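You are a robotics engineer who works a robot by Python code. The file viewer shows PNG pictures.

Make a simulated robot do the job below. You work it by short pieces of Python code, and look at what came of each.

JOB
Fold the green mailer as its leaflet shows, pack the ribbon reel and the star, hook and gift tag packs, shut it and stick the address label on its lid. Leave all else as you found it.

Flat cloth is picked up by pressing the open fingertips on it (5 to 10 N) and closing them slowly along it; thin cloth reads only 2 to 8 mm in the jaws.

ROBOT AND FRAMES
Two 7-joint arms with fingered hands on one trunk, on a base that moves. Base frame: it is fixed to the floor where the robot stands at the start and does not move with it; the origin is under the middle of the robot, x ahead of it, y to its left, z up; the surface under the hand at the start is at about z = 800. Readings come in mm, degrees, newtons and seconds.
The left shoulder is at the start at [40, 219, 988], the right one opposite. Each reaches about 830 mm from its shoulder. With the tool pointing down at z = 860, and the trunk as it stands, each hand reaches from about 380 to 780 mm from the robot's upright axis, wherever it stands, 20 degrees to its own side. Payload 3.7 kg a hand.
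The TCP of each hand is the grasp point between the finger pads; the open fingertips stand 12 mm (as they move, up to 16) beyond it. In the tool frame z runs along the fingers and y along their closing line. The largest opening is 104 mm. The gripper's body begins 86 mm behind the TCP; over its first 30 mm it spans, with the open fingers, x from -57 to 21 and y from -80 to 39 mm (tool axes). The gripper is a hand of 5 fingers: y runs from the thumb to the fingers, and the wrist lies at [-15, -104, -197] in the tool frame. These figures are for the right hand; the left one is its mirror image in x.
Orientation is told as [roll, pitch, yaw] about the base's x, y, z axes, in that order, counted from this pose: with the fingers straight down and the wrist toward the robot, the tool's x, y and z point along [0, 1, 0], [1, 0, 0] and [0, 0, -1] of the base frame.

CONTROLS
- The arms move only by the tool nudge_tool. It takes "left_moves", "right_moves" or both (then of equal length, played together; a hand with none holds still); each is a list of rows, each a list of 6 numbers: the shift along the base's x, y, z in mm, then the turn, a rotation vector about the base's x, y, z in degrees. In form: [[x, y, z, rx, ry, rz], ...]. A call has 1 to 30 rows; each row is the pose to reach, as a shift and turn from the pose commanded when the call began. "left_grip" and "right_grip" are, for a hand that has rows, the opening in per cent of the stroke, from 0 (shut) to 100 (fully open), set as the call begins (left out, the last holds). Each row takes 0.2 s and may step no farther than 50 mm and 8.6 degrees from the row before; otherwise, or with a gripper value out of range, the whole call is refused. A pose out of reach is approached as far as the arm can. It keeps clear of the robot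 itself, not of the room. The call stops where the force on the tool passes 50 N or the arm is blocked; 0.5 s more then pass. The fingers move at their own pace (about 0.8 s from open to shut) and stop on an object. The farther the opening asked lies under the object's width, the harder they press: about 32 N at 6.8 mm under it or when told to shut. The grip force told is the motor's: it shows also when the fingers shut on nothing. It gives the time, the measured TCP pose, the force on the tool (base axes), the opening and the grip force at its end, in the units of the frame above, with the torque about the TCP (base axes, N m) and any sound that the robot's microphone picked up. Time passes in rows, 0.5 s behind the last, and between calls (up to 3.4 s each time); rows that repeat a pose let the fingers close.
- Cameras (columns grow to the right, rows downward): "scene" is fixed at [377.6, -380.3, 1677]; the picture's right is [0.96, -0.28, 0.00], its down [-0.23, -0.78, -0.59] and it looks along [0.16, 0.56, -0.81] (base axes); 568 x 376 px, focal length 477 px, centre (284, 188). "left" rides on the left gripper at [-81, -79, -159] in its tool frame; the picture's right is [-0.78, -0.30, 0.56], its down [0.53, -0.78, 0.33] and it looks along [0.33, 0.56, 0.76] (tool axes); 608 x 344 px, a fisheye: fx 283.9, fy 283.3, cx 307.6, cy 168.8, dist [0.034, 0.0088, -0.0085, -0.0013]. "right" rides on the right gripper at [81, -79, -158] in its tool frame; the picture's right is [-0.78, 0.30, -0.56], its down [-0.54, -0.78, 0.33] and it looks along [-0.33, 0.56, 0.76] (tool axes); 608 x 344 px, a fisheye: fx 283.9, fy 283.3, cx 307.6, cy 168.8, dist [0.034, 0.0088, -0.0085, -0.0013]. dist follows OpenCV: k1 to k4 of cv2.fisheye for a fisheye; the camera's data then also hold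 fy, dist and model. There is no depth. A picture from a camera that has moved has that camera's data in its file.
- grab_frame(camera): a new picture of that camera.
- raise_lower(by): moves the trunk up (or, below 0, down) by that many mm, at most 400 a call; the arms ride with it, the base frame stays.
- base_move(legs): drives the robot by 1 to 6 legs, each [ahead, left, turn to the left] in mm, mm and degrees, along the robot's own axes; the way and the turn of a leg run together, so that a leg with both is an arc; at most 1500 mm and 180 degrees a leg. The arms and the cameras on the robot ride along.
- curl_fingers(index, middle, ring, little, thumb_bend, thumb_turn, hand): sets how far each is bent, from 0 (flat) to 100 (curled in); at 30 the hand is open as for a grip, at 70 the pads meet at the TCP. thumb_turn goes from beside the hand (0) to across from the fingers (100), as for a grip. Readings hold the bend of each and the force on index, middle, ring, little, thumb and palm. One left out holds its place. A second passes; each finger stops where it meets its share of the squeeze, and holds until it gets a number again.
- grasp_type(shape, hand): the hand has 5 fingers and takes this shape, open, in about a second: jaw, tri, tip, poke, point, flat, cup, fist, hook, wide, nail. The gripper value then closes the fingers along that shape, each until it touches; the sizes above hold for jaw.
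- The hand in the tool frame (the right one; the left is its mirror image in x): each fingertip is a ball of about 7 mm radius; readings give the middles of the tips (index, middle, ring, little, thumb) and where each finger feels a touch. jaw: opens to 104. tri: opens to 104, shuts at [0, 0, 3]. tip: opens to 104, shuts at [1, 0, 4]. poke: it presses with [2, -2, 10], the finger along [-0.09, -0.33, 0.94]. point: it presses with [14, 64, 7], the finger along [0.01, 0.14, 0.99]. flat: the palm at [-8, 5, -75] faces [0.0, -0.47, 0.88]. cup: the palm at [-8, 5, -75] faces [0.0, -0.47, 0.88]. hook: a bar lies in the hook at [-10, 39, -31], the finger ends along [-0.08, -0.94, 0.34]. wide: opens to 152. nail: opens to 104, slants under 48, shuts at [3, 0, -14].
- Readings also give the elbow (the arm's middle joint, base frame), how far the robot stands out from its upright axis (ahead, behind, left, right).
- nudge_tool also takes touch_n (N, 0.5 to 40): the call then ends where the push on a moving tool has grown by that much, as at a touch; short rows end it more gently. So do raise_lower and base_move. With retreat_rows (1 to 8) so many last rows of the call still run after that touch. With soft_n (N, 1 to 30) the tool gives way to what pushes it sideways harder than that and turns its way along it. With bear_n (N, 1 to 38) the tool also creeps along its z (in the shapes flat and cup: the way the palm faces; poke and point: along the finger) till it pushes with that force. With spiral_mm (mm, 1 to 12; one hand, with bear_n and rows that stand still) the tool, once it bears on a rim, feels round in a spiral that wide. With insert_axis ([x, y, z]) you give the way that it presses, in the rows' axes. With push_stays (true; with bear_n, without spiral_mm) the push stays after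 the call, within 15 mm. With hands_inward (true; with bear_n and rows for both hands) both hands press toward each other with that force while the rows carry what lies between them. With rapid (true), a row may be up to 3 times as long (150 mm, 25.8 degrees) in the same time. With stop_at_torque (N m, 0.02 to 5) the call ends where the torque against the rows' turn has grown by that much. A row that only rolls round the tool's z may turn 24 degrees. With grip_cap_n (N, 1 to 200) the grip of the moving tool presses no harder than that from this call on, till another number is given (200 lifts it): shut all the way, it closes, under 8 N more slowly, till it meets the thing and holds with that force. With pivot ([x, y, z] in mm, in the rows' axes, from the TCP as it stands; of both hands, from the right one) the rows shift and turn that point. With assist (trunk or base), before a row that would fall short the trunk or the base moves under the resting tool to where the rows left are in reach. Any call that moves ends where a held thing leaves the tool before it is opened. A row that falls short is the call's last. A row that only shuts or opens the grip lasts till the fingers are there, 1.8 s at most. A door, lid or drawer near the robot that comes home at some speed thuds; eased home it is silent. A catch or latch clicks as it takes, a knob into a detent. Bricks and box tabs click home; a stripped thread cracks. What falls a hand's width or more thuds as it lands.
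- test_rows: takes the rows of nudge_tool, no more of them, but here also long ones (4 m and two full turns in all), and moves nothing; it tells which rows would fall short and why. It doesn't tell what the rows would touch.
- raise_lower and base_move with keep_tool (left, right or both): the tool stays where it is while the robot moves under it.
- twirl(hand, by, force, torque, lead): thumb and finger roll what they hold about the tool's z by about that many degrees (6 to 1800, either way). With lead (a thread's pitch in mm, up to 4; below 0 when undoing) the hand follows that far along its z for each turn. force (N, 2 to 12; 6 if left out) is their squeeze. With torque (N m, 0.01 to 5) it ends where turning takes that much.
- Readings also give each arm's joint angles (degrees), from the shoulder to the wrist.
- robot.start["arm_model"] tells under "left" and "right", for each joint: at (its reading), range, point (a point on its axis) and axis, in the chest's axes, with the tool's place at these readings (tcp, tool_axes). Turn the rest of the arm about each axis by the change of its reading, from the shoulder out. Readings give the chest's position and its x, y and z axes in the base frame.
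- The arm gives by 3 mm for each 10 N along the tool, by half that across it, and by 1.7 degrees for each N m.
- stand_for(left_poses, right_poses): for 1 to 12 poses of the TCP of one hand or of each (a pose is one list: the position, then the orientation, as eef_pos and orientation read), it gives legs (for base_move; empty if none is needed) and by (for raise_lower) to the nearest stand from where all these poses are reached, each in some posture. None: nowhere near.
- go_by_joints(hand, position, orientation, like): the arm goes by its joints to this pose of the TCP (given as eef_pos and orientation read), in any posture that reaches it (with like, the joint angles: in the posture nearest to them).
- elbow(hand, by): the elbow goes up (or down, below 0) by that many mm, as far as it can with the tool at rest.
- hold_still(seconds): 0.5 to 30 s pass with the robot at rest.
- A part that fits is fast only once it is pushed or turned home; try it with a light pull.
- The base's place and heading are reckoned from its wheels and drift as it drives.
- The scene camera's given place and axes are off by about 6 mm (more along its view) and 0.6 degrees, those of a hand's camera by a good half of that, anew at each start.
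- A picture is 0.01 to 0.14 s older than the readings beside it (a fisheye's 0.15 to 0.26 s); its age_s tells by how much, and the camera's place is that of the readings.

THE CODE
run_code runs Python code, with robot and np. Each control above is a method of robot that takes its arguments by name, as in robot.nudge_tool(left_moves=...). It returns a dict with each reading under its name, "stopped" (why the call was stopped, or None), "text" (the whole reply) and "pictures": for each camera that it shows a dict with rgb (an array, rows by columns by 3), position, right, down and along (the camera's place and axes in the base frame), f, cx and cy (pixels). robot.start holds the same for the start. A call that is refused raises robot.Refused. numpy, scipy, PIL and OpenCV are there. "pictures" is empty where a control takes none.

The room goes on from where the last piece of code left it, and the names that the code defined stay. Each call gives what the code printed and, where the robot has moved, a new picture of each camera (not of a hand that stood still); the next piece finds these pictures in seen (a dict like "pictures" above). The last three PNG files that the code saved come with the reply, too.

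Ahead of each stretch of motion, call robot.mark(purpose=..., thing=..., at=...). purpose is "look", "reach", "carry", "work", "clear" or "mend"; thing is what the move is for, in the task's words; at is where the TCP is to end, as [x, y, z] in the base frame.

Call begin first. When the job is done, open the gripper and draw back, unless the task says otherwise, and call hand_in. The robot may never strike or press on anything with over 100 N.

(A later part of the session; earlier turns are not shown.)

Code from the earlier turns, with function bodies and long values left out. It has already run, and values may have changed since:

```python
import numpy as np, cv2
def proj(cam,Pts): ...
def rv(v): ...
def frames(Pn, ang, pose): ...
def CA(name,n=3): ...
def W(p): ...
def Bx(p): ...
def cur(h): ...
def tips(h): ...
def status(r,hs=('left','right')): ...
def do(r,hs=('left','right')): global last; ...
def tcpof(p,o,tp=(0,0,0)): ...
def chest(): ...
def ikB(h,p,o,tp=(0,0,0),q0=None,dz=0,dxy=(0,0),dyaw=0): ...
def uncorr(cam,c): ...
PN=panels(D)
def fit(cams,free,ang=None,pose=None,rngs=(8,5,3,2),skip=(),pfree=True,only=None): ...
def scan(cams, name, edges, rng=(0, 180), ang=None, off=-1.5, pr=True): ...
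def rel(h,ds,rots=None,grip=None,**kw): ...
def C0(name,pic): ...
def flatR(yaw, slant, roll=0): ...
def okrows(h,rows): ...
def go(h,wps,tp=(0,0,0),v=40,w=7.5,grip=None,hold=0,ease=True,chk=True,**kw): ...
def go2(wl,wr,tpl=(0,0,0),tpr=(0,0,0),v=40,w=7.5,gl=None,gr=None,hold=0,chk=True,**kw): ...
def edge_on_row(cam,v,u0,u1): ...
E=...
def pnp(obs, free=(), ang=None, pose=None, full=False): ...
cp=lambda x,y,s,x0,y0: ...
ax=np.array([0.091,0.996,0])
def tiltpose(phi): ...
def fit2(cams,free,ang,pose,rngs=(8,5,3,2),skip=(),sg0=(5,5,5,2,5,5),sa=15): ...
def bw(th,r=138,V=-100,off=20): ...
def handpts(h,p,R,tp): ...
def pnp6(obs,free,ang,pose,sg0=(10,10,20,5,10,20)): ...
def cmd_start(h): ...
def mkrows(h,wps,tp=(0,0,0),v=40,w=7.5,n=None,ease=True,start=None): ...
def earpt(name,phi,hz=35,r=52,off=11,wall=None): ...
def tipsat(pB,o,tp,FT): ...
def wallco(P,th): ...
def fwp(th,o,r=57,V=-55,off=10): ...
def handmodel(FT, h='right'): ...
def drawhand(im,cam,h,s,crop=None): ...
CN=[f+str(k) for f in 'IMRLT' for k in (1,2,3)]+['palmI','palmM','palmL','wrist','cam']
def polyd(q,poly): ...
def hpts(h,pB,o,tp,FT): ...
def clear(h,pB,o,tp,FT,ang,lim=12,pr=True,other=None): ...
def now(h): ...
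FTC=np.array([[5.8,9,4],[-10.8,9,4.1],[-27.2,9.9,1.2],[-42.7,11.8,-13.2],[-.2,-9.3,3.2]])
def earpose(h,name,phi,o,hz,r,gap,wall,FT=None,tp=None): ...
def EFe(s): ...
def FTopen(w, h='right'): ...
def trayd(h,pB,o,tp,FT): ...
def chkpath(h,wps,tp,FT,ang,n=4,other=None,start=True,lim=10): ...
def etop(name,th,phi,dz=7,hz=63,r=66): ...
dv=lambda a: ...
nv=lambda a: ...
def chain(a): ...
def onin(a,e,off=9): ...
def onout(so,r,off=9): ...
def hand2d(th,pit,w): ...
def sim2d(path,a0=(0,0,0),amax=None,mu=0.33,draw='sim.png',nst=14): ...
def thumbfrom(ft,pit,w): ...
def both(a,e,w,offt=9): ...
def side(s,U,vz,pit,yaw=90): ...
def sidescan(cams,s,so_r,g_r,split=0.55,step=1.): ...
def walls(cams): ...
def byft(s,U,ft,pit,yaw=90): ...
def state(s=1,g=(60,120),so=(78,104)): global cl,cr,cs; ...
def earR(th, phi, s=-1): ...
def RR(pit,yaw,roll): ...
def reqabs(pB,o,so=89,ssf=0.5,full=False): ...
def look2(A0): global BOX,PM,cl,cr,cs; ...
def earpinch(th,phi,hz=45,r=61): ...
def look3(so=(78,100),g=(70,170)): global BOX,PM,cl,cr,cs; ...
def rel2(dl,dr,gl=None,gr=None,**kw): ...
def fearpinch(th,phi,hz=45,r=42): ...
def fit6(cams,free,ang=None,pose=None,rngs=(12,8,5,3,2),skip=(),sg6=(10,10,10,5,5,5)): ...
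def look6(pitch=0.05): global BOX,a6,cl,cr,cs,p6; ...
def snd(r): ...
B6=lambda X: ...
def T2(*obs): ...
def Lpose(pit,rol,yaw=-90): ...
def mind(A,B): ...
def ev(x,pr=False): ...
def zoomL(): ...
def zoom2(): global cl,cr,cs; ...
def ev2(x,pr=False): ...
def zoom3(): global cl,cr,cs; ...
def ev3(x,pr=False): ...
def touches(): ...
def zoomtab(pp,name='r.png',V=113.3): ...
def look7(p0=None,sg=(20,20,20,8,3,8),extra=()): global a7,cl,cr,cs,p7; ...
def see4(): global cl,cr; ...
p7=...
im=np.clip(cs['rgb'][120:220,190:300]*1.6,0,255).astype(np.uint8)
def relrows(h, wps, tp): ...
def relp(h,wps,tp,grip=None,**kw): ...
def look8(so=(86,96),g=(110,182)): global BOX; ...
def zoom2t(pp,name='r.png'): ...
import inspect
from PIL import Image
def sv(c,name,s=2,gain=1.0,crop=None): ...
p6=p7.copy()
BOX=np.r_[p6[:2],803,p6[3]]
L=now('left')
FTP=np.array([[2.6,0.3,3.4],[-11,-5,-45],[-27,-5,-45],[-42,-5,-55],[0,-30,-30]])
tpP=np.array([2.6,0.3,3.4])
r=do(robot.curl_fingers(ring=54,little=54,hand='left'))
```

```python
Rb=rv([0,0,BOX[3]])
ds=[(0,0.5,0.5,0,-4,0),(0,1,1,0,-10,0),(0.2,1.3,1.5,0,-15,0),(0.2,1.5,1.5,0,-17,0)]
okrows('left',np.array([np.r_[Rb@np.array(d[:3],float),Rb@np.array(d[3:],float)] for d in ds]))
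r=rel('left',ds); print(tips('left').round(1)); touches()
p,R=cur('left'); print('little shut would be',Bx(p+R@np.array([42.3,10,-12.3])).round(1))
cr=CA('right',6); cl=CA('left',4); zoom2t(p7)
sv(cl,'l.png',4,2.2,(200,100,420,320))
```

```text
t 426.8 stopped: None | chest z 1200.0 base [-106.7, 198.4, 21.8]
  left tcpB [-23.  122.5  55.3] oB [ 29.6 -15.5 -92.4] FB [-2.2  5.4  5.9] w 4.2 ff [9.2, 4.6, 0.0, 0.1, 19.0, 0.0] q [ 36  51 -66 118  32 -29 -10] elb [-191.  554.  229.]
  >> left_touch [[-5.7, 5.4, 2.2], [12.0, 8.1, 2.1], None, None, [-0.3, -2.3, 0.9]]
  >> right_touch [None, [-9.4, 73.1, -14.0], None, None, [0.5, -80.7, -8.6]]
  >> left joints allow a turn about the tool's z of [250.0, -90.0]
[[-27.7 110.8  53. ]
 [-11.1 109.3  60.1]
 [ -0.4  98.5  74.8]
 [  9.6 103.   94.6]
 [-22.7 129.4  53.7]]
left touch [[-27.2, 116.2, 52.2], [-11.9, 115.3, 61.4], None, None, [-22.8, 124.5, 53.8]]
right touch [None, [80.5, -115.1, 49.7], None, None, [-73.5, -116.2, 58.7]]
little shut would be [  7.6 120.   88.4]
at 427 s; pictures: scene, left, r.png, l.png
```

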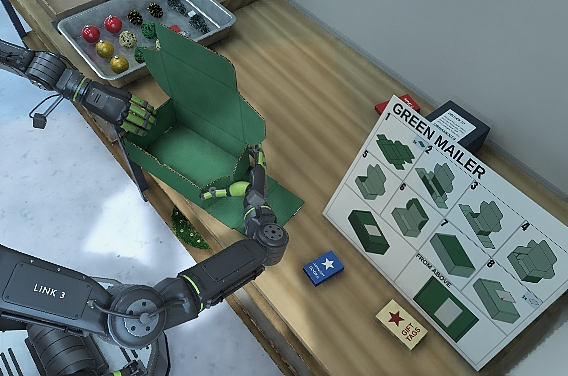

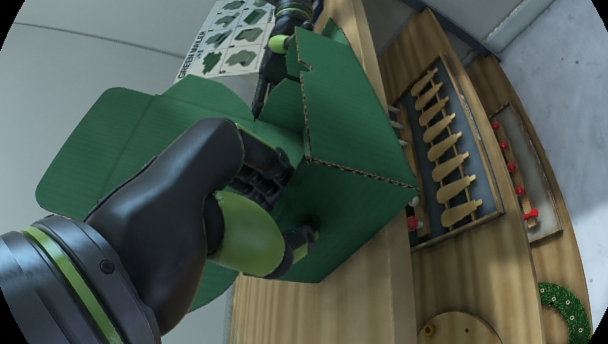

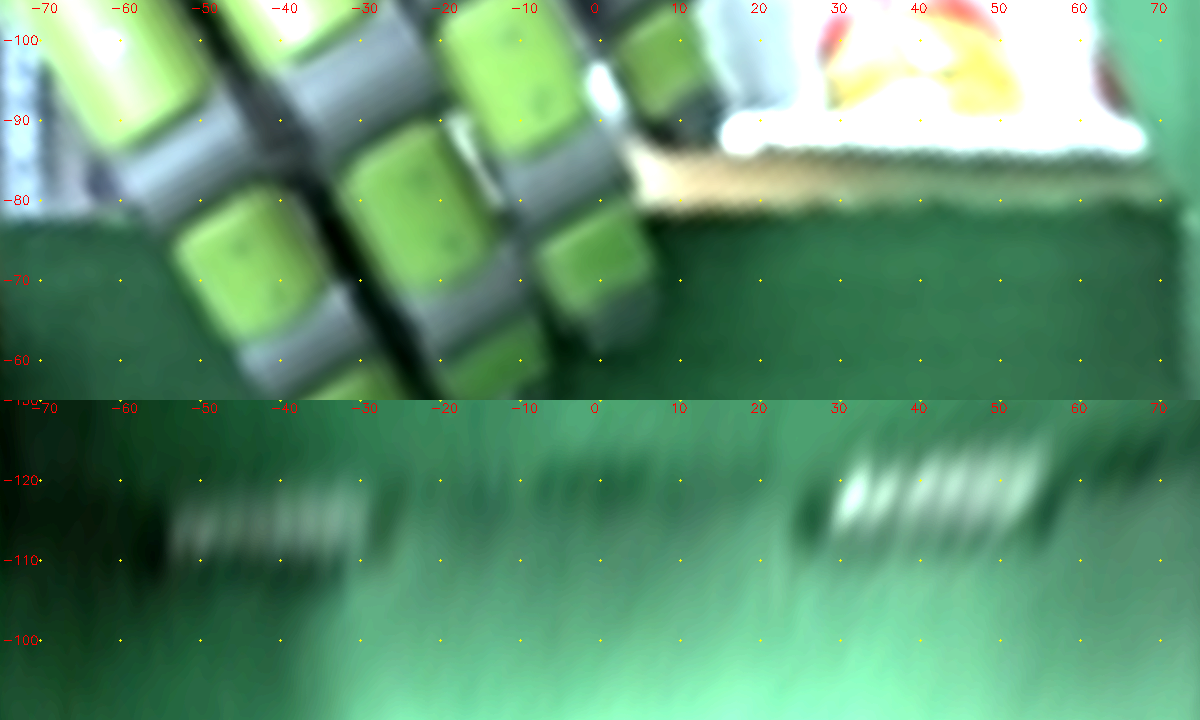

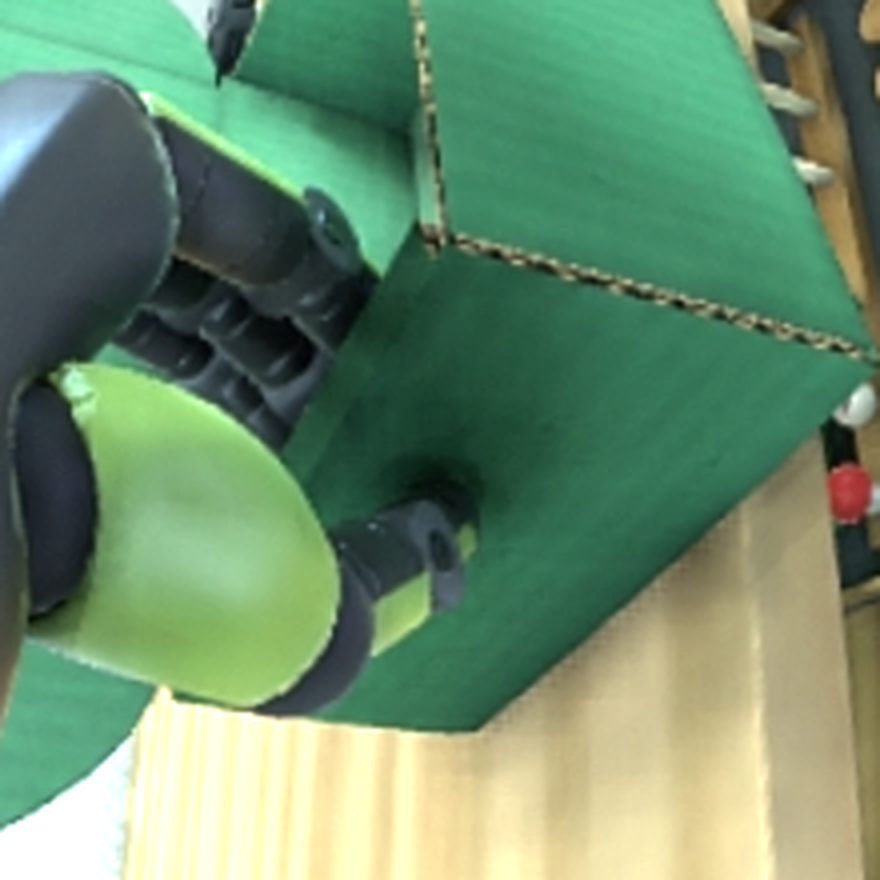

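```python
r=do(robot.curl_fingers(little=69,hand='left')); print(tips('left').round(1)); touches(); print(r['left_bend'])
r=do(robot.hold_still(seconds=0.5)) if r['left_bend'][3]<67 else r
print(tips('left').round(1))
```

```text
t 427.7 stopped: None | chest z 1200.0 base [-106.8, 198.4, 21.8]
  left tcpB [-23.1 122.6  55.3] oB [ 29.7 -15.6 -92.4] FB [-1.2  4.9  6.4] w 4.2 ff [9.4, 4.8, 0.0, 0.0, 18.3, 0.0] q [ 36  51 -66 118  32 -29 -10] elb [-191.  554.  229.]
  right tcpB [   6.6 -103.6   57. ] oB [81.8 -0.1  2.7] FB [ 0.6 -5.4  0.4] w 165.3 ff [0.0, 3.2, 0.1, 0.0, 3.2, 0.0] q [ 35  30 -40  50 138 -63 -22] elb [-354. -251.  179.]
  >> left_mean force [-3.56, 2.12, 5.93]
  >> left_touch [[-4.9, 5.6, 2.1], [11.6, 7.9, 2.0], None, None, [-0.4, -1.7, 0.3]]
  >> right_mean force [3.41, -3.52, 0.49]
  >> right_touch [None, [-9.9, 73.3, -13.6], None, None, [-0.1, -80.3, -8.7]]
[[-27.8 110.8  53. ]
 [-11.2 109.4  60.1]
 [  0.4  98.2  76. ]
 [  7.9 119.6  89.2]
 [-22.8 129.5  53.7]]
left touch [[-26.6, 116.2, 52.7], [-12.3, 115.6, 61.3], None, None, [-23.3, 124.1, 54.4]]
right touch [None, [80.5, -115.0, 49.3], None, None, [-73.2, -116.0, 58.0]]
[69.0, 66.0, 55.0, 69.0, 65.0, 100.0]
[[-27.8 110.8  53. ]
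 [-11.2 109.4  60.1]
 [  0.4  98.2  76. ]
 [  7.9 119.6  89.2]
 [-22.8 129.5  53.7]]
at 428 s; pictures: scene
```

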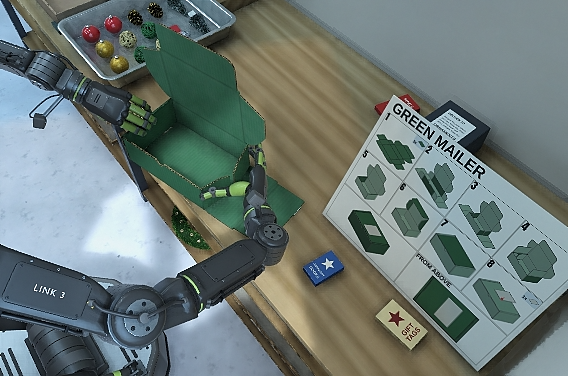

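```python
r=rel('left',[(-0.3,1.2,-4,0,1,0),(-0.7,2.4,-8,0,2,0),(-1,3.6,-12,0,3,0),(-1.2,4.6,-15,0,4,0)]); print(tips('left').round(1)); touches(); snd(r)
cr=CA('right',6); cl=CA('left',4); zoom2t(p7)
```

```text
t 429.0 stopped: None | chest z 1200.9 base [-106.8, 198.4, 21.8]
  left tcpB [-24.4 123.8  52.2] oB [ 27.1 -16.4 -91.9] FB [-3.1  5.9 23.7] w 4.4 ff [8.1, 6.4, 0.0, 7.3, 21.1, 0.1] q [ 38  52 -68 117  38 -27 -12] elb [-183.  555.  234.]
  >> left_touch [[-5.4, 8.4, 2.2], [12.4, 10.3, 3.0], None, [42.2, 12.7, -5.9], [3.2, 0.3, 0.2]]
  >> right_touch [None, [-10.9, 71.9, -15.1], None, None, [-0.1, -80.0, -9.2]]
  >> left joints allow a turn about the tool's z of [250.0, -90.0]
[[-27.9 109.8  49.9]
 [-11.7 110.2  57.2]
 [  0.   99.5  72.2]
 [  8.6 119.6  84.5]
 [-21.4 127.7  53.6]]
left touch [[-28.5, 114.6, 50.3], [-12.3, 114.3, 58.0], None, [10.3, 117.3, 79.3], [-21.4, 123.7, 53.5]]
right touch [None, [78.2, -115.8, 49.5], None, None, [-73.9, -115.6, 59.1]]
SOUND: [] []
at 429 s; pictures: scene, left, r.png
```

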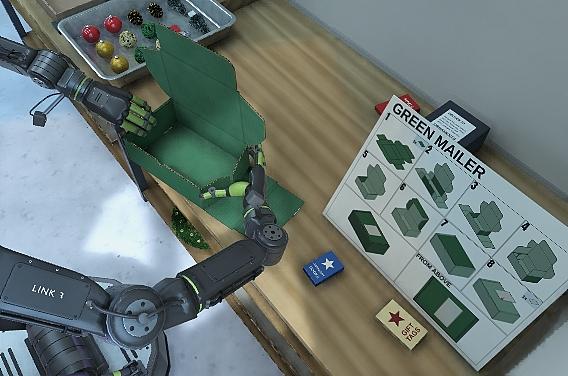

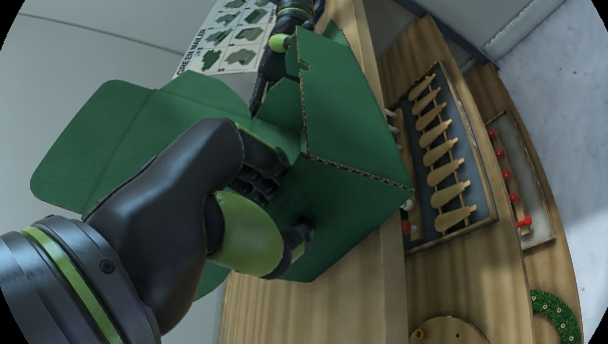

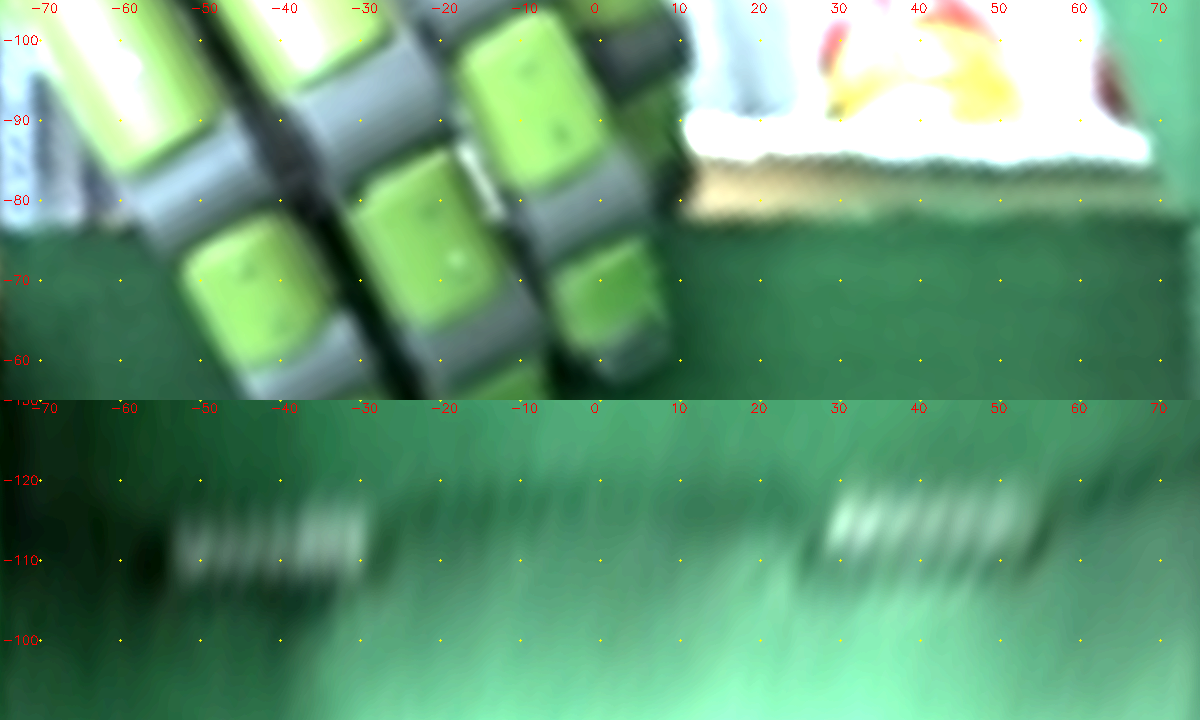

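```python
r=rel('left',[(-0.3,1,-3.5,0,0.8,0),(-0.6,2,-7,0,1.6,0),(-0.9,3,-10,0,2.4,0),(-0.9,3,-10,0,2.4,0)]); print(tips('left').round(1)); touches(); snd(r)
cr=CA('right',6); cl=CA('left',4); zoom2t(p7)
```

```text
t 430.0 stopped: None | chest z 1200.3 base [-106.8, 198.4, 21.8]
  left tcpB [-24.  123.9  51.2] oB [ 26.7 -17.2 -92.1] FB [-5.   3.8 36.3] w 4.6 ff [8.6, 6.4, 0.0, 19.6, 20.5, 0.0] q [ 38  52 -68 116  39 -25 -13] elb [-185.  556.  241.]
  >> left_touch [[-5.5, 8.3, 3.3], [11.9, 9.6, 3.6], None, [45.0, 12.7, -5.4], [3.1, 0.0, -0.3]]
  >> right_touch [None, [-11.4, 72.4, -14.1], None, None, [-0.3, -79.9, -8.2]]
  >> left joints allow a turn about the tool's z of [240.0, -90.0]
[[-27.  109.8  49.6]
 [-11.6 109.6  57.2]
 [  0.4  99.8  71.3]
 [ 10.  118.3  83. ]
 [-21.8 129.1  53. ]]
left touch [[-27.8, 114.5, 48.5], [-12.1, 114.9, 56.1], None, [13.6, 117.8, 78.9], [-21.4, 124.3, 52.8]]
right touch [None, [76.8, -116.1, 49.3], None, None, [-75.7, -116.1, 58.9]]
SOUND: [] []
at 430 s; pictures: scene, r.png
```

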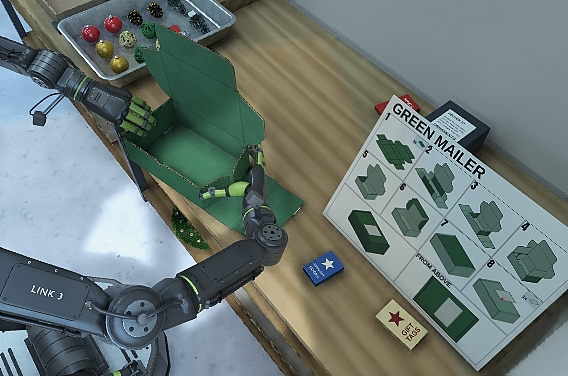

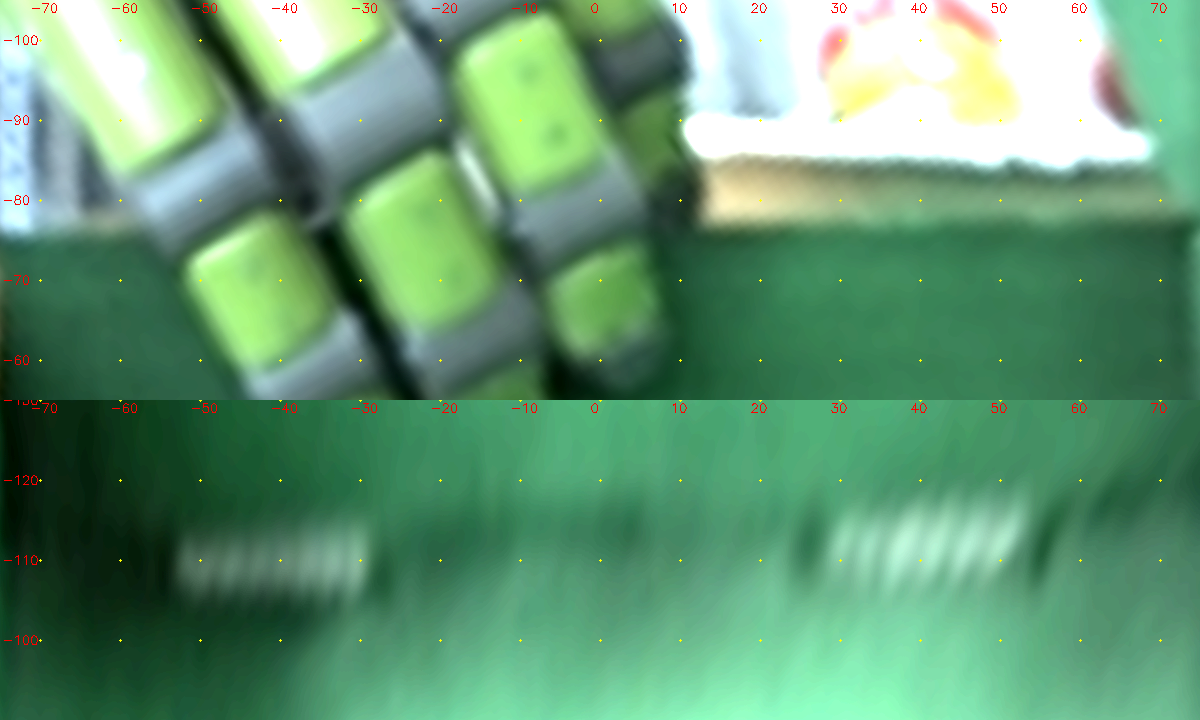

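```python
cr=CA('right',10); cl=CA('left',8); cs=CA('scene',8)
def crop_at(cam,PB,hw,hh,s,gain=1.5):
    uv=proj(cam,W(PB)); x,y=int(round(uv[0])),int(round(uv[1]))
    im=np.clip(cam['rgb']*float(gain),0,255).astype(np.uint8); im=np.pad(im,((200,200),(200,200),(0,0)))
    return cv2.resize(im[y-hh+200:y+hh+200,x-hw+200:x+hw+200],None,fx=s,fy=s,interpolation=cv2.INTER_CUBIC)
Image.fromarray(crop_at(cl,[-78,118,60],45,45,11,2.5)).save('l.png')
Image.fromarray(crop_at(cr,[0,112,5],45,50,11,3.2)).save('r.png')
Image.fromarray(crop_at(cs,[0,112,15],40,35,14,2.2)).save('s.png')
```

```text
at 430 s; pictures: l.png, r.png, s.png
```

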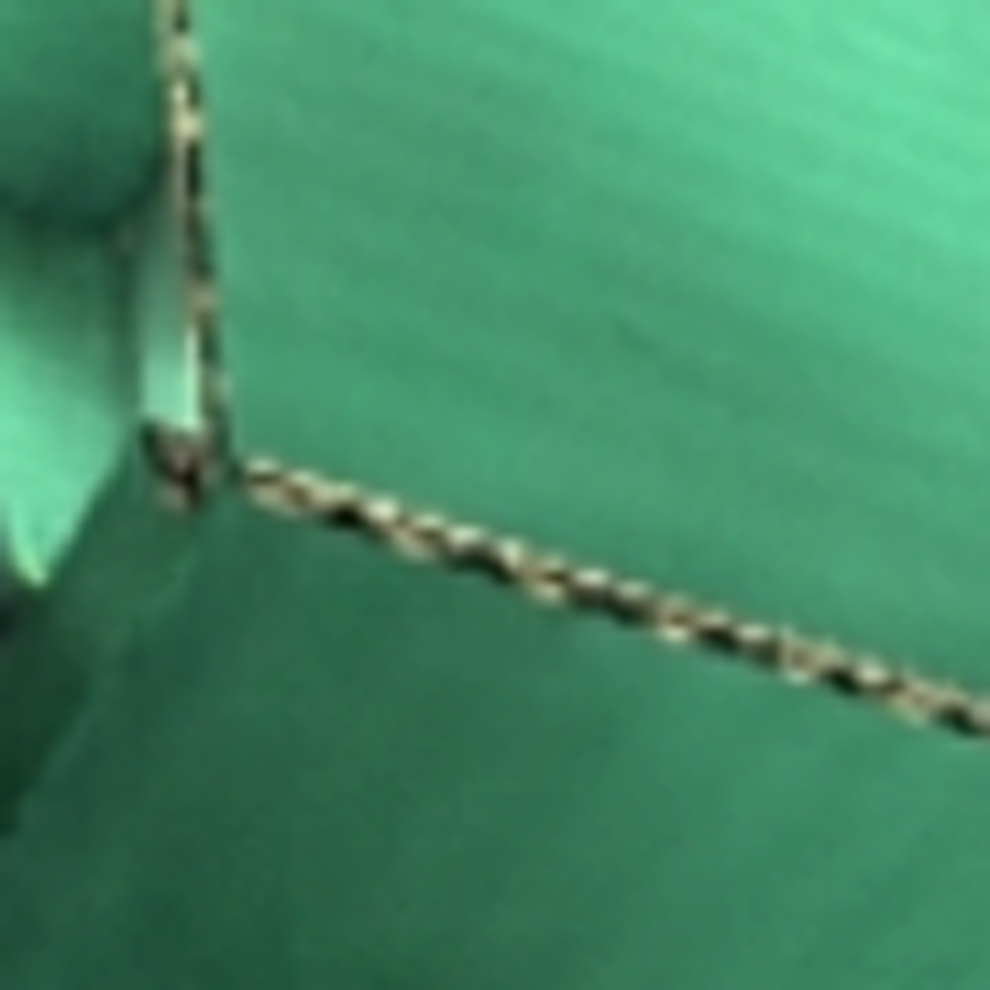

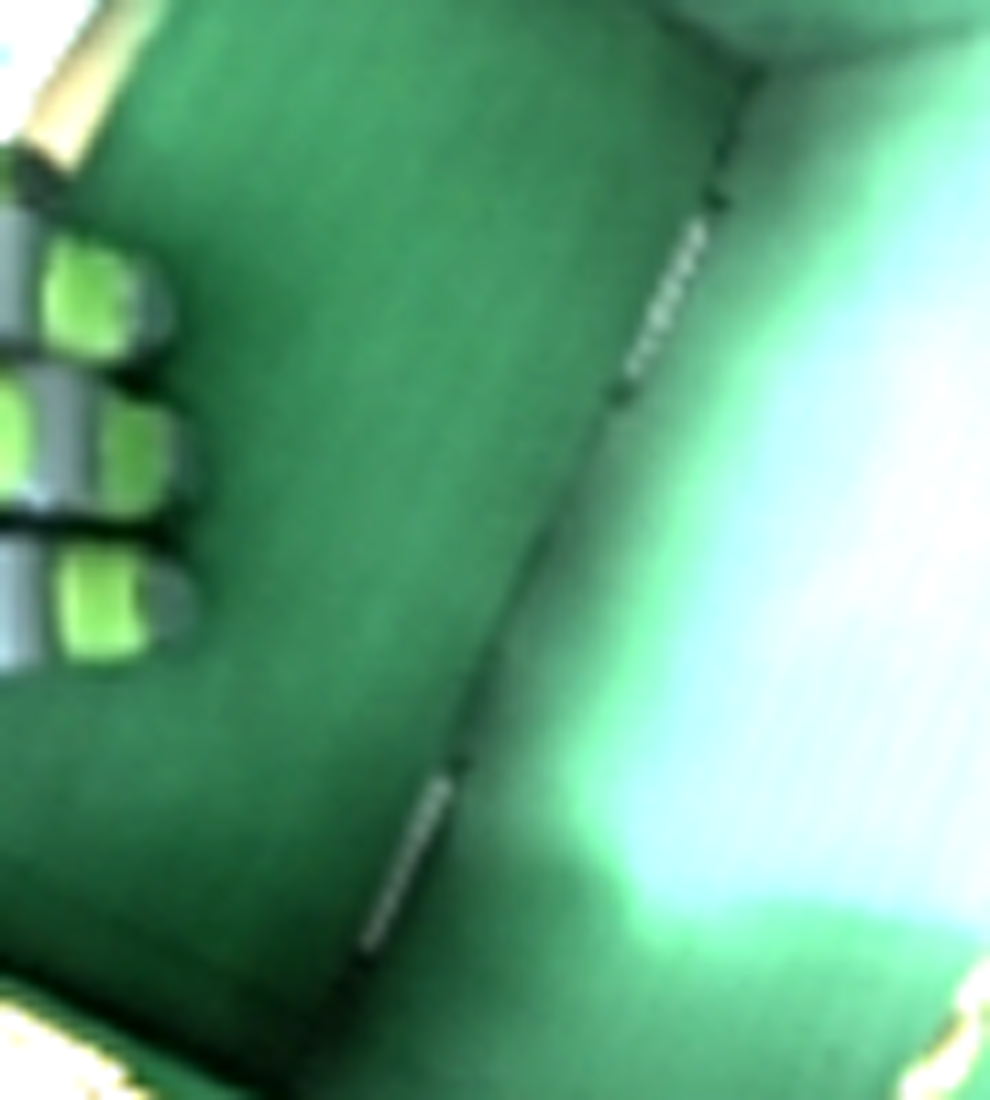

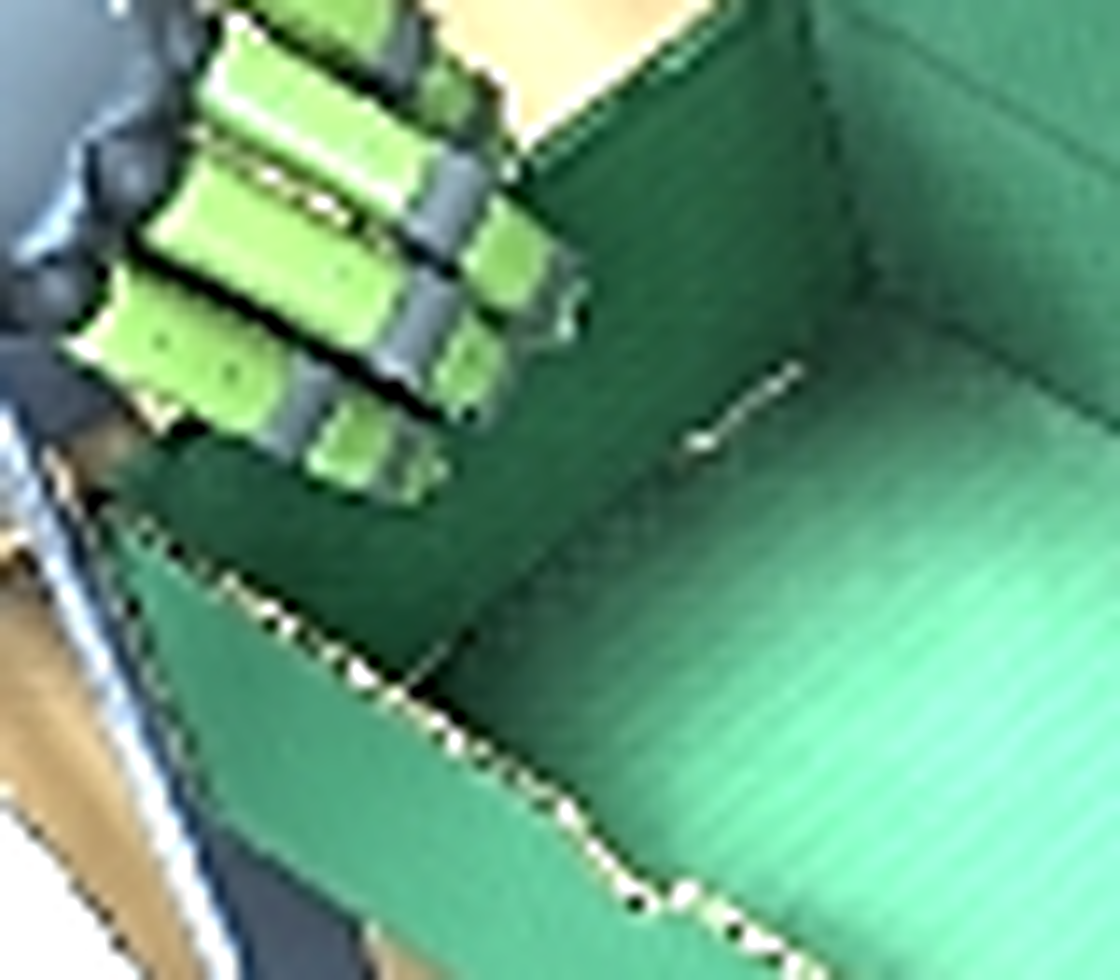

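```python
def prof(cam,pp,U0,U1,V=113,zr=(-8,12)):
    Rm,tm=frames(PN,{},pp)['base']; zs=np.arange(zr[0],zr[1],0.5); out=[]
    for z in zs:
        P_=tm+np.linspace(U0,U1,30)[:,None]*Rm[:,0]+V*Rm[:,1]+z*Rm[:,2]
        uv=proj(cam,P_).astype(np.float32); out.append(cv2.remap(cam['rgb'].astype(np.float32),uv[None,:,0],uv[None,:,1],cv2.INTER_LINEAR)[0].mean(0))
    return zs,np.array(out)
import matplotlib; matplotlib.use('Agg')
import matplotlib.pyplot as plt
fig,ax=plt.subplots(2,3,figsize=(15,9))
for i,cam in enumerate((cr,cs)):
    for j,(a,b) in enumerate(((33,50),(-50,-33),(-15,15))):
        z,o=prof(cam,p7,a,b)
        for k,c in enumerate('rgb'): ax[i,j].plot(z,o[:,k],c)
        ax[i,j].grid(); ax[i,j].set_title(str((i,a,b)))
plt.savefig('r.png',dpi=70)
im=cr['rgb']; Image.fromarray(cv2.resize(np.clip(im[130:220,540:608]*1.5,0,255).astype(np.uint8),None,fx=10,fy=10,interpolation=cv2.INTER_CUBIC)).save('l.png')
print(im[175,585:600].round())
```

```text
Traceback (most recent call last):
  File "code258", line 7, in <module>
    import matplotlib; matplotlib.use('Agg')
    ^^^^^^^^^^^^^^^^^
ModuleNotFoundError: No module named 'matplotlib'
at 430 s; pictures: none, as the robot has not moved
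```

```python
for i,cam in enumerate((cr,cs)):
    res=[prof(cam,p7,a,b,zr=(-7,9)) for a,b in ((33,50),(-50,-33),(-15,15))]
    for k in range(0,len(res[0][0]),1 if i==0 else 2): print(i,res[0][0][k],*[x[1][k].round().astype(int) for x in res])
im=cr['rgb']; Image.fromarray(cv2.resize(np.clip(im[130:220,540:608]*1.0,0,255).astype(np.uint8),None,fx=10,fy=10,interpolation=cv2.INTER_CUBIC)).save('l.png')
print(im[175,585:600].round())
```

```text
0 -7.0 [32 57 43] [ 9 23 15] [26 47 36]
0 -6.5 [31 56 43] [ 9 22 14] [25 46 35]
0 -6.0 [31 55 42] [ 8 21 13] [25 45 34]
0 -5.5 [30 54 41] [ 7 19 12] [24 44 33]
0 -5.0 [30 53 41] [ 6 18 11] [23 42 32]
0 -4.5 [30 52 40] [ 6 17 11] [23 41 31]
0 -4.0 [30 50 40] [ 7 17 11] [22 40 30]
0 -3.5 [30 49 39] [ 9 19 13] [21 39 30]
0 -3.0 [30 48 39] [13 22 17] [21 38 29]
0 -2.5 [31 49 40] [17 26 21] [20 37 28]
0 -2.0 [33 50 42] [21 30 25] [19 36 27]
0 -1.5 [36 52 44] [22 32 26] [19 35 26]
0 -1.0 [39 54 46] [21 31 26] [17 34 25]
0 -0.5 [40 55 47] [19 29 23] [16 33 24]
0 0.0 [39 54 46] [16 27 20] [16 33 23]
0 0.5 [36 51 43] [12 25 18] [15 33 23]
0 1.0 [32 48 39] [10 23 15] [15 34 23]
0 1.5 [27 44 35] [ 8 22 14] [16 35 24]
0 2.0 [23 41 31] [ 7 22 13] [17 37 25]
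0 2.5 [20 39 28] [ 7 22 13] [18 38 27]
0 3.0 [18 38 27] [ 7 22 13] [19 39 27]
0 3.5 [18 37 26] [ 7 23 13] [19 40 28]
0 4.0 [17 37 26] [ 7 23 13] [19 41 28]
0 4.5 [17 38 26] [ 8 24 14] [19 41 28]
0 5.0 [17 38 26] [ 8 24 14] [19 41 28]
0 5.5 [18 38 26] [ 8 25 15] [19 42 28]
0 6.0 [18 39 27] [ 8 25 15] [19 42 29]
0 6.5 [18 39 27] [ 8 26 15] [19 43 29]
0 7.0 [18 39 27] [ 8 26 15] [19 43 29]
0 7.5 [18 40 27] [ 9 26 16] [19 43 29]
0 8.0 [18 40 27] [ 9 27 16] [20 44 30]
0 8.5 [18 40 27] [ 9 27 16] [20 44 30]
1 -7.0 [23 43 33] [39 61 46] [21 40 31]
1 -6.0 [22 42 32] [39 60 46] [21 39 30]
1 -5.0 [22 40 31] [38 58 44] [20 38 30]
1 -4.0 [22 39 30] [36 54 42] [20 38 29]
1 -3.0 [22 39 30] [32 50 38] [19 37 29]
1 -2.0 [24 40 31] [31 47 36] [18 36 28]
1 -1.0 [28 43 35] [34 50 39] [18 35 27]
1 0.0 [35 49 41] [42 57 46] [17 34 26]
1 1.0 [42 56 48] [47 63 51] [16 34 25]
1 2.0 [45 59 51] [46 62 50] [15 33 25]
1 3.0 [41 56 48] [38 54 42] [14 32 24]
1 4.0 [32 47 39] [29 45 32] [14 33 24]
1 5.0 [23 38 30] [23 39 26] [15 34 25]
1 6.0 [16 32 24] [24 40 27] [17 36 27]
1 7.0 [13 31 22] [30 45 33] [18 38 28]
1 8.0 [13 32 22] [35 51 38] [18 39 28]
[[ 52  93  70]
 [ 52  93  70]
 [ 52  93  70]
 [ 52  94  71]
 [ 53  95  72]
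 [ 54  96  73]
 [ 54  97  74]
 [ 55  97  74]
 [ 56  97  75]
 [ 55  93  73]
 [ 82 112  96]
 [165 187 176]
 [187 205 195]
 [105 119 106]
 [ 64  70  54]]
at 430 s; pictures: l.png
```

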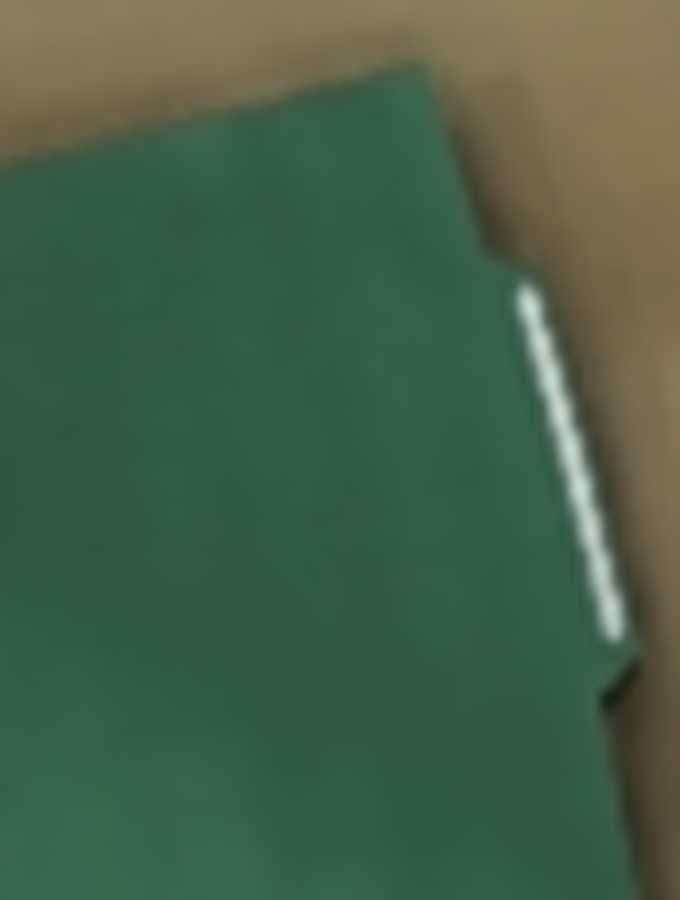

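```python
cr=CA('right',16)
def floorimg(cam,pp,U0,U1,V0=98,V1=128,s=20,z=0):
    Rm,tm=frames(PN,{},pp)['base']
    A,B=np.meshgrid(np.arange(U0,U1,1/s),np.arange(V1,V0,-1/s))
    uv=proj(cam,tm+A[...,None]*Rm[:,0]+B[...,None]*Rm[:,1]+z*Rm[:,2]).astype(np.float32)
    im=cv2.remap(cam['rgb'].astype(np.float32),uv[...,0],uv[...,1],cv2.INTER_CUBIC)
    lo,hi=np.percentile(im[...,1],[0.5,99.5]); im=np.clip((im-lo*0.6)/(hi-lo*0.6)*255,0,255).astype(np.uint8); im=np.ascontiguousarray(im)
    for v in range(100,V1,5):
        y=int((V1-v)*s); cv2.putText(im,str(v),(2,y+4),0,0.5,(255,0,0),1)
        for u in range(int(np.ceil(U0/5)*5),U1,5): cv2.circle(im,(int((u-U0)*s),y),2,(255,255,0),-1)
    return im
Image.fromarray(np.vstack([np.hstack([floorimg(c,p7,-65,-15,s=14),floorimg(c,p7,15,65,s=14)]) for c in (cr,cs)])).save('r.png')
# the right slots, as the left camera sees them
Rm,tm=frames(PN,{},p7)['base']
print(Bx(cr['position']),Bx(cl['position']),Bx(cs['position']))
```

```text
[ -65.2 -258.   160.6] [-167.1  236.5  127. ] [-433.  -599.7  875.2]
at 430 s; pictures: r.png
```

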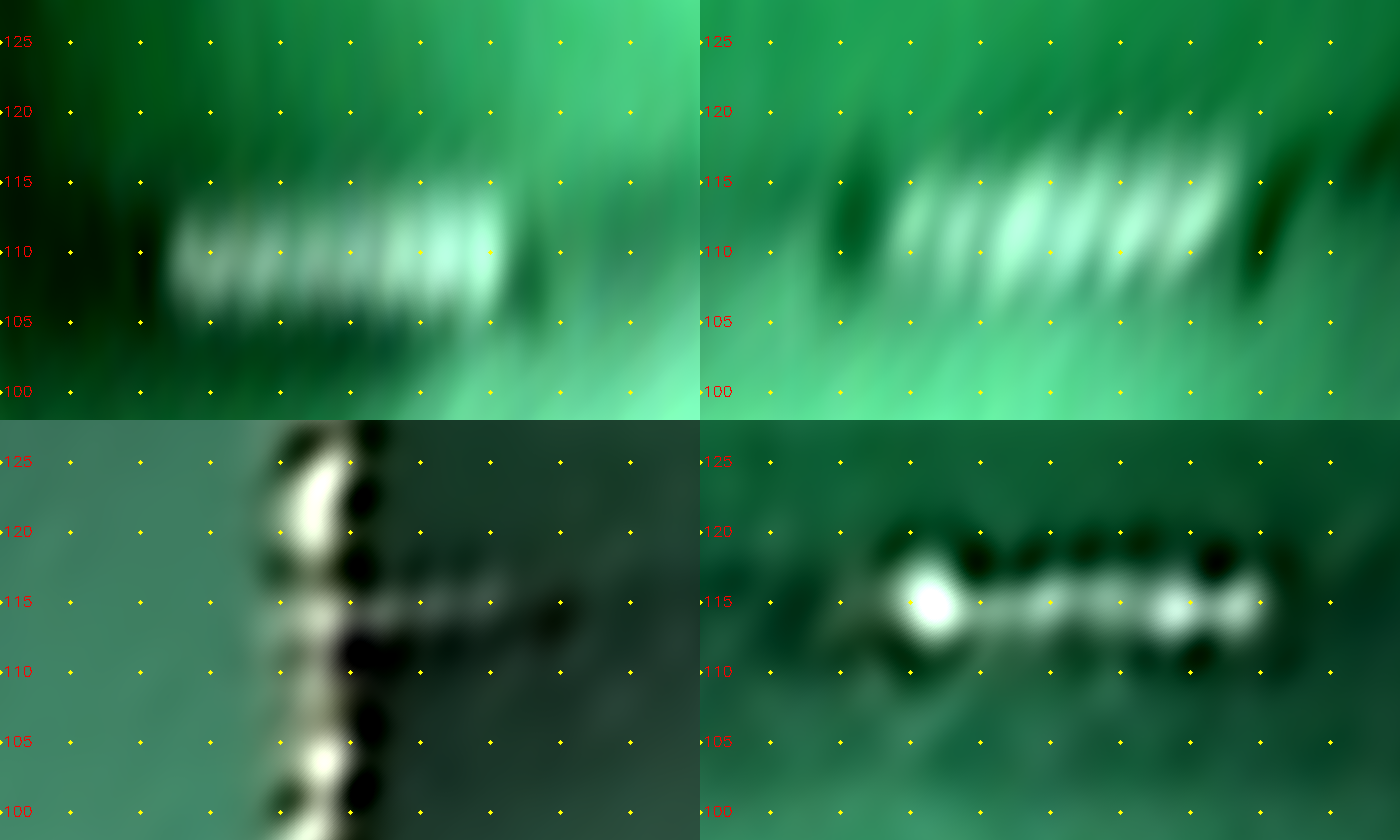

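```python
r=rel('left',[(-0.3,0.7,-2,0,1.2,0),(-0.6,1.4,-4,0,2.4,0),(-0.9,2,-5.5,0,3.5,0),(-0.9,2,-5.5,0,3.5,0)]); print(tips('left').round(1)); touches(); snd(r)
cr=CA('right',10); cs=CA('scene',6); zoom2t(p7,'l.png')
Image.fromarray(np.vstack([np.hstack([floorimg(c,p7,-65,-15,s=12),floorimg(c,p7,15,65,s=12)]) for c in (cr,cs)])).save('r.png')
res=[prof(cr,p7,a,b,zr=(-6,5)) for a,b in ((33,50),(-50,-33),(-15,15))]
for k in range(0,len(res[0][0]),2): print(res[0][0][k],*[x[1][k].round().astype(int) for x in res])
```

```text
t 431.1 stopped: None | chest z 1200.4 base [-106.8, 198.4, 21.8]
  left tcpB [-24.  124.   51.8] oB [ 24.4 -17.9 -91.6] FB [-8.1  5.8 42.4] w 5.0 ff [9.1, 6.7, 0.0, 33.7, 18.0, 0.0] q [ 40  53 -70 115  44 -24 -14] elb [-179.  558.  245.]
  >> left_touch [[-4.3, 9.3, 3.1], [11.8, 10.6, 2.7], None, [45.0, 14.1, -5.9], [2.5, 0.2, -0.2]]
  >> right_touch [None, [-11.2, 74.7, -14.0], None, None, [0.1, -80.3, -9.0]]
  >> left joints allow a turn about the tool's z of [240.0, -100.0]
[[-27.1 109.8  50.5]
 [-11.3 109.7  57.4]
 [  1.1 100.   71.2]
 [ 11.6 118.   82.4]
 [-21.3 128.7  53.9]]
left touch [[-26.9, 113.8, 50.3], [-12.4, 114.3, 57.4], None, [14.4, 116.8, 78.9], [-21.8, 124.1, 53.0]]
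right touch [None, [80.1, -116.1, 50.4], None, None, [-75.1, -116.8, 60.1]]
SOUND: [] []
-6.0 [31 55 42] [ 9 23 15] [26 48 36]
-5.0 [30 54 41] [ 8 21 13] [25 46 34]
-4.0 [29 51 40] [ 7 18 12] [24 43 33]
-3.0 [28 48 38] [ 6 16 10] [22 41 31]
-2.0 [26 44 35] [ 8 17 12] [21 39 29]
-1.0 [29 44 36] [13 22 17] [20 37 28]
0.0 [38 51 44] [14 24 18] [17 34 25]
1.0 [43 57 50] [11 22 16] [14 31 22]
2.0 [39 54 46] [ 8 20 12] [13 31 21]
3.0 [29 45 36] [ 6 20 12] [15 33 23]
4.0 [20 38 28] [ 6 21 12] [17 36 25]
at 431 s; pictures: scene, l.png, r.png
```

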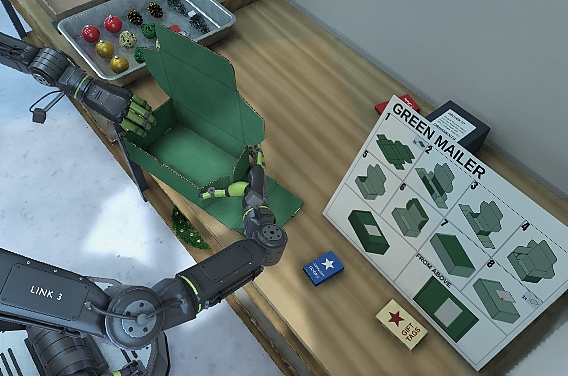

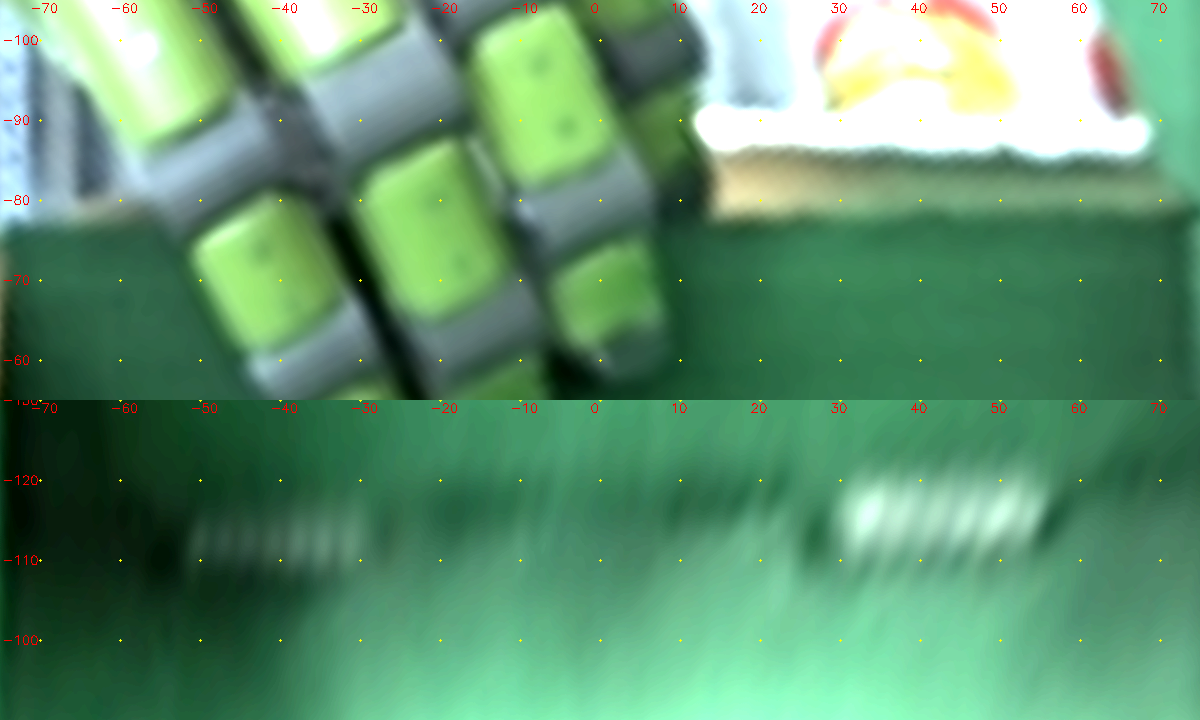

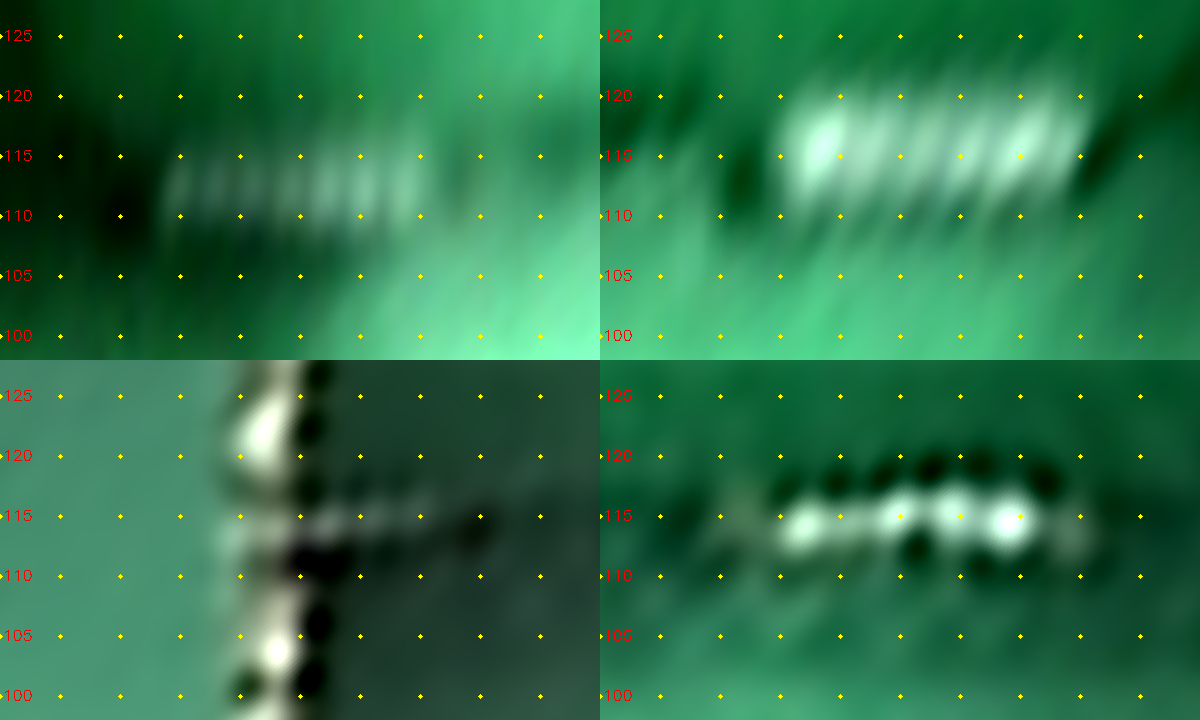

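```python
r=rel('left',[(0.4,-1.4,4,0,-0.7,0),(0.8,-2.8,8,0,-1.4,0),(1.2,-4,11,0,-2,0)]); print(tips('left').round(1)); touches(); snd(r); print(r['left_bend'])
b=r['left_bend']
r=do(robot.curl_fingers(index=b[0]-1,middle=b[1]-1,little=69,thumb_bend=b[4]+1,hand='left')); print(tips('left').round(1)); touches(); snd(r); print(r['left_bend'])
def chk():
    global cr,cs
    cr=CA('right',8); cs=CA('scene',6); zoom2t(p7,'l.png')
    Image.fromarray(np.vstack([np.hstack([floorimg(c,p7,-65,-15,s=10),floorimg(c,p7,15,65,s=10)]) for c in (cr,cs)])).save('r.png')
chk()
```

```text
t 432.0 stopped: None | chest z 1199.7 base [-106.8, 198.4, 21.8]
  left tcpB [-23.7 123.9  52.1] oB [ 24.8 -16.9 -91.4] FB [-3.5  4.6 28.9] w 4.8 ff [8.5, 6.1, 0.1, 22.2, 17.8, 0.0] q [ 40  53 -70 116  42 -26 -13] elb [-181.  557.  244.]
  >> left_touch [[-5.3, 9.0, 3.1], [12.0, 10.5, 2.8], None, [44.4, 14.5, -6.7], [3.1, 1.1, 0.1]]
  >> right_touch [None, [-10.8, 73.6, -14.5], None, None, [0.5, -79.7, -8.9]]
  >> left joints allow a turn about the tool's z of [240.0, -100.0]
[[-26.8 109.8  50.5]
 [-11.1 109.6  57.6]
 [  1.3  99.8  71.3]
 [ 11.6 117.7  82.9]
 [-21.7 128.4  53.1]]
left touch [[-27.5, 113.9, 49.9], [-11.9, 114.3, 57.5], None, [13.6, 116.3, 80.0], [-20.9, 123.2, 53.6]]
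right touch [None, [78.3, -116.0, 50.6], None, None, [-75.2, -116.0, 60.5]]
SOUND: [] []
[65.0, 64.0, 55.0, 65.0, 65.0, 100.0]
t 433.3 stopped: None | chest z 1199.8 base [-106.8, 198.4, 21.8]
  left tcpB [-25.8 123.8  49.1] oB [ 24.7 -17.  -91.3] FB [-5.8  1.9 24.6] w 14.0 ff [0.0, 2.4, 0.0, 27.3, 0.0, 0.0] q [ 39  52 -69 116  42 -26 -13] elb [-179.  555.  238.]
  right tcpB [   4.1 -103.6   58.9] oB [81.8 -0.3  2.7] FB [ 0.7 -4.8 -1.2] w 165.1 ff [0.0, 3.2, 0.0, 0.0, 2.1, 0.1] q [ 35  30 -40  50 138 -63 -22] elb [-359. -251.  175.]
  >> left_mean force [-6.58, -0.4, 25.03]
  >> left_touch [None, [12.5, 8.7, 2.8], None, [46.7, 14.3, -7.9], None]
  >> right_mean force [2.91, -3.49, -0.4]
  >> right_touch [None, [-11.1, 73.2, -14.0], None, None, [0.3, -80.1, -9.1]]
[[-28.2 107.4  48. ]
 [-14.3 108.9  53.9]
 [ -0.7  99.7  68.3]
 [ 10.6 118.2  82.4]
 [-22.1 135.7  43.5]]
left touch [None, [-13.4, 116.0, 54.2], None, [13.2, 117.1, 78.8], None]
right touch [None, [78.0, -115.6, 50.3], None, None, [-75.5, -116.3, 60.1]]
SOUND: [] []
[64.0, 64.0, 55.0, 66.0, 65.0, 100.0]
at 433 s; pictures: scene, left, l.png, r.png
```

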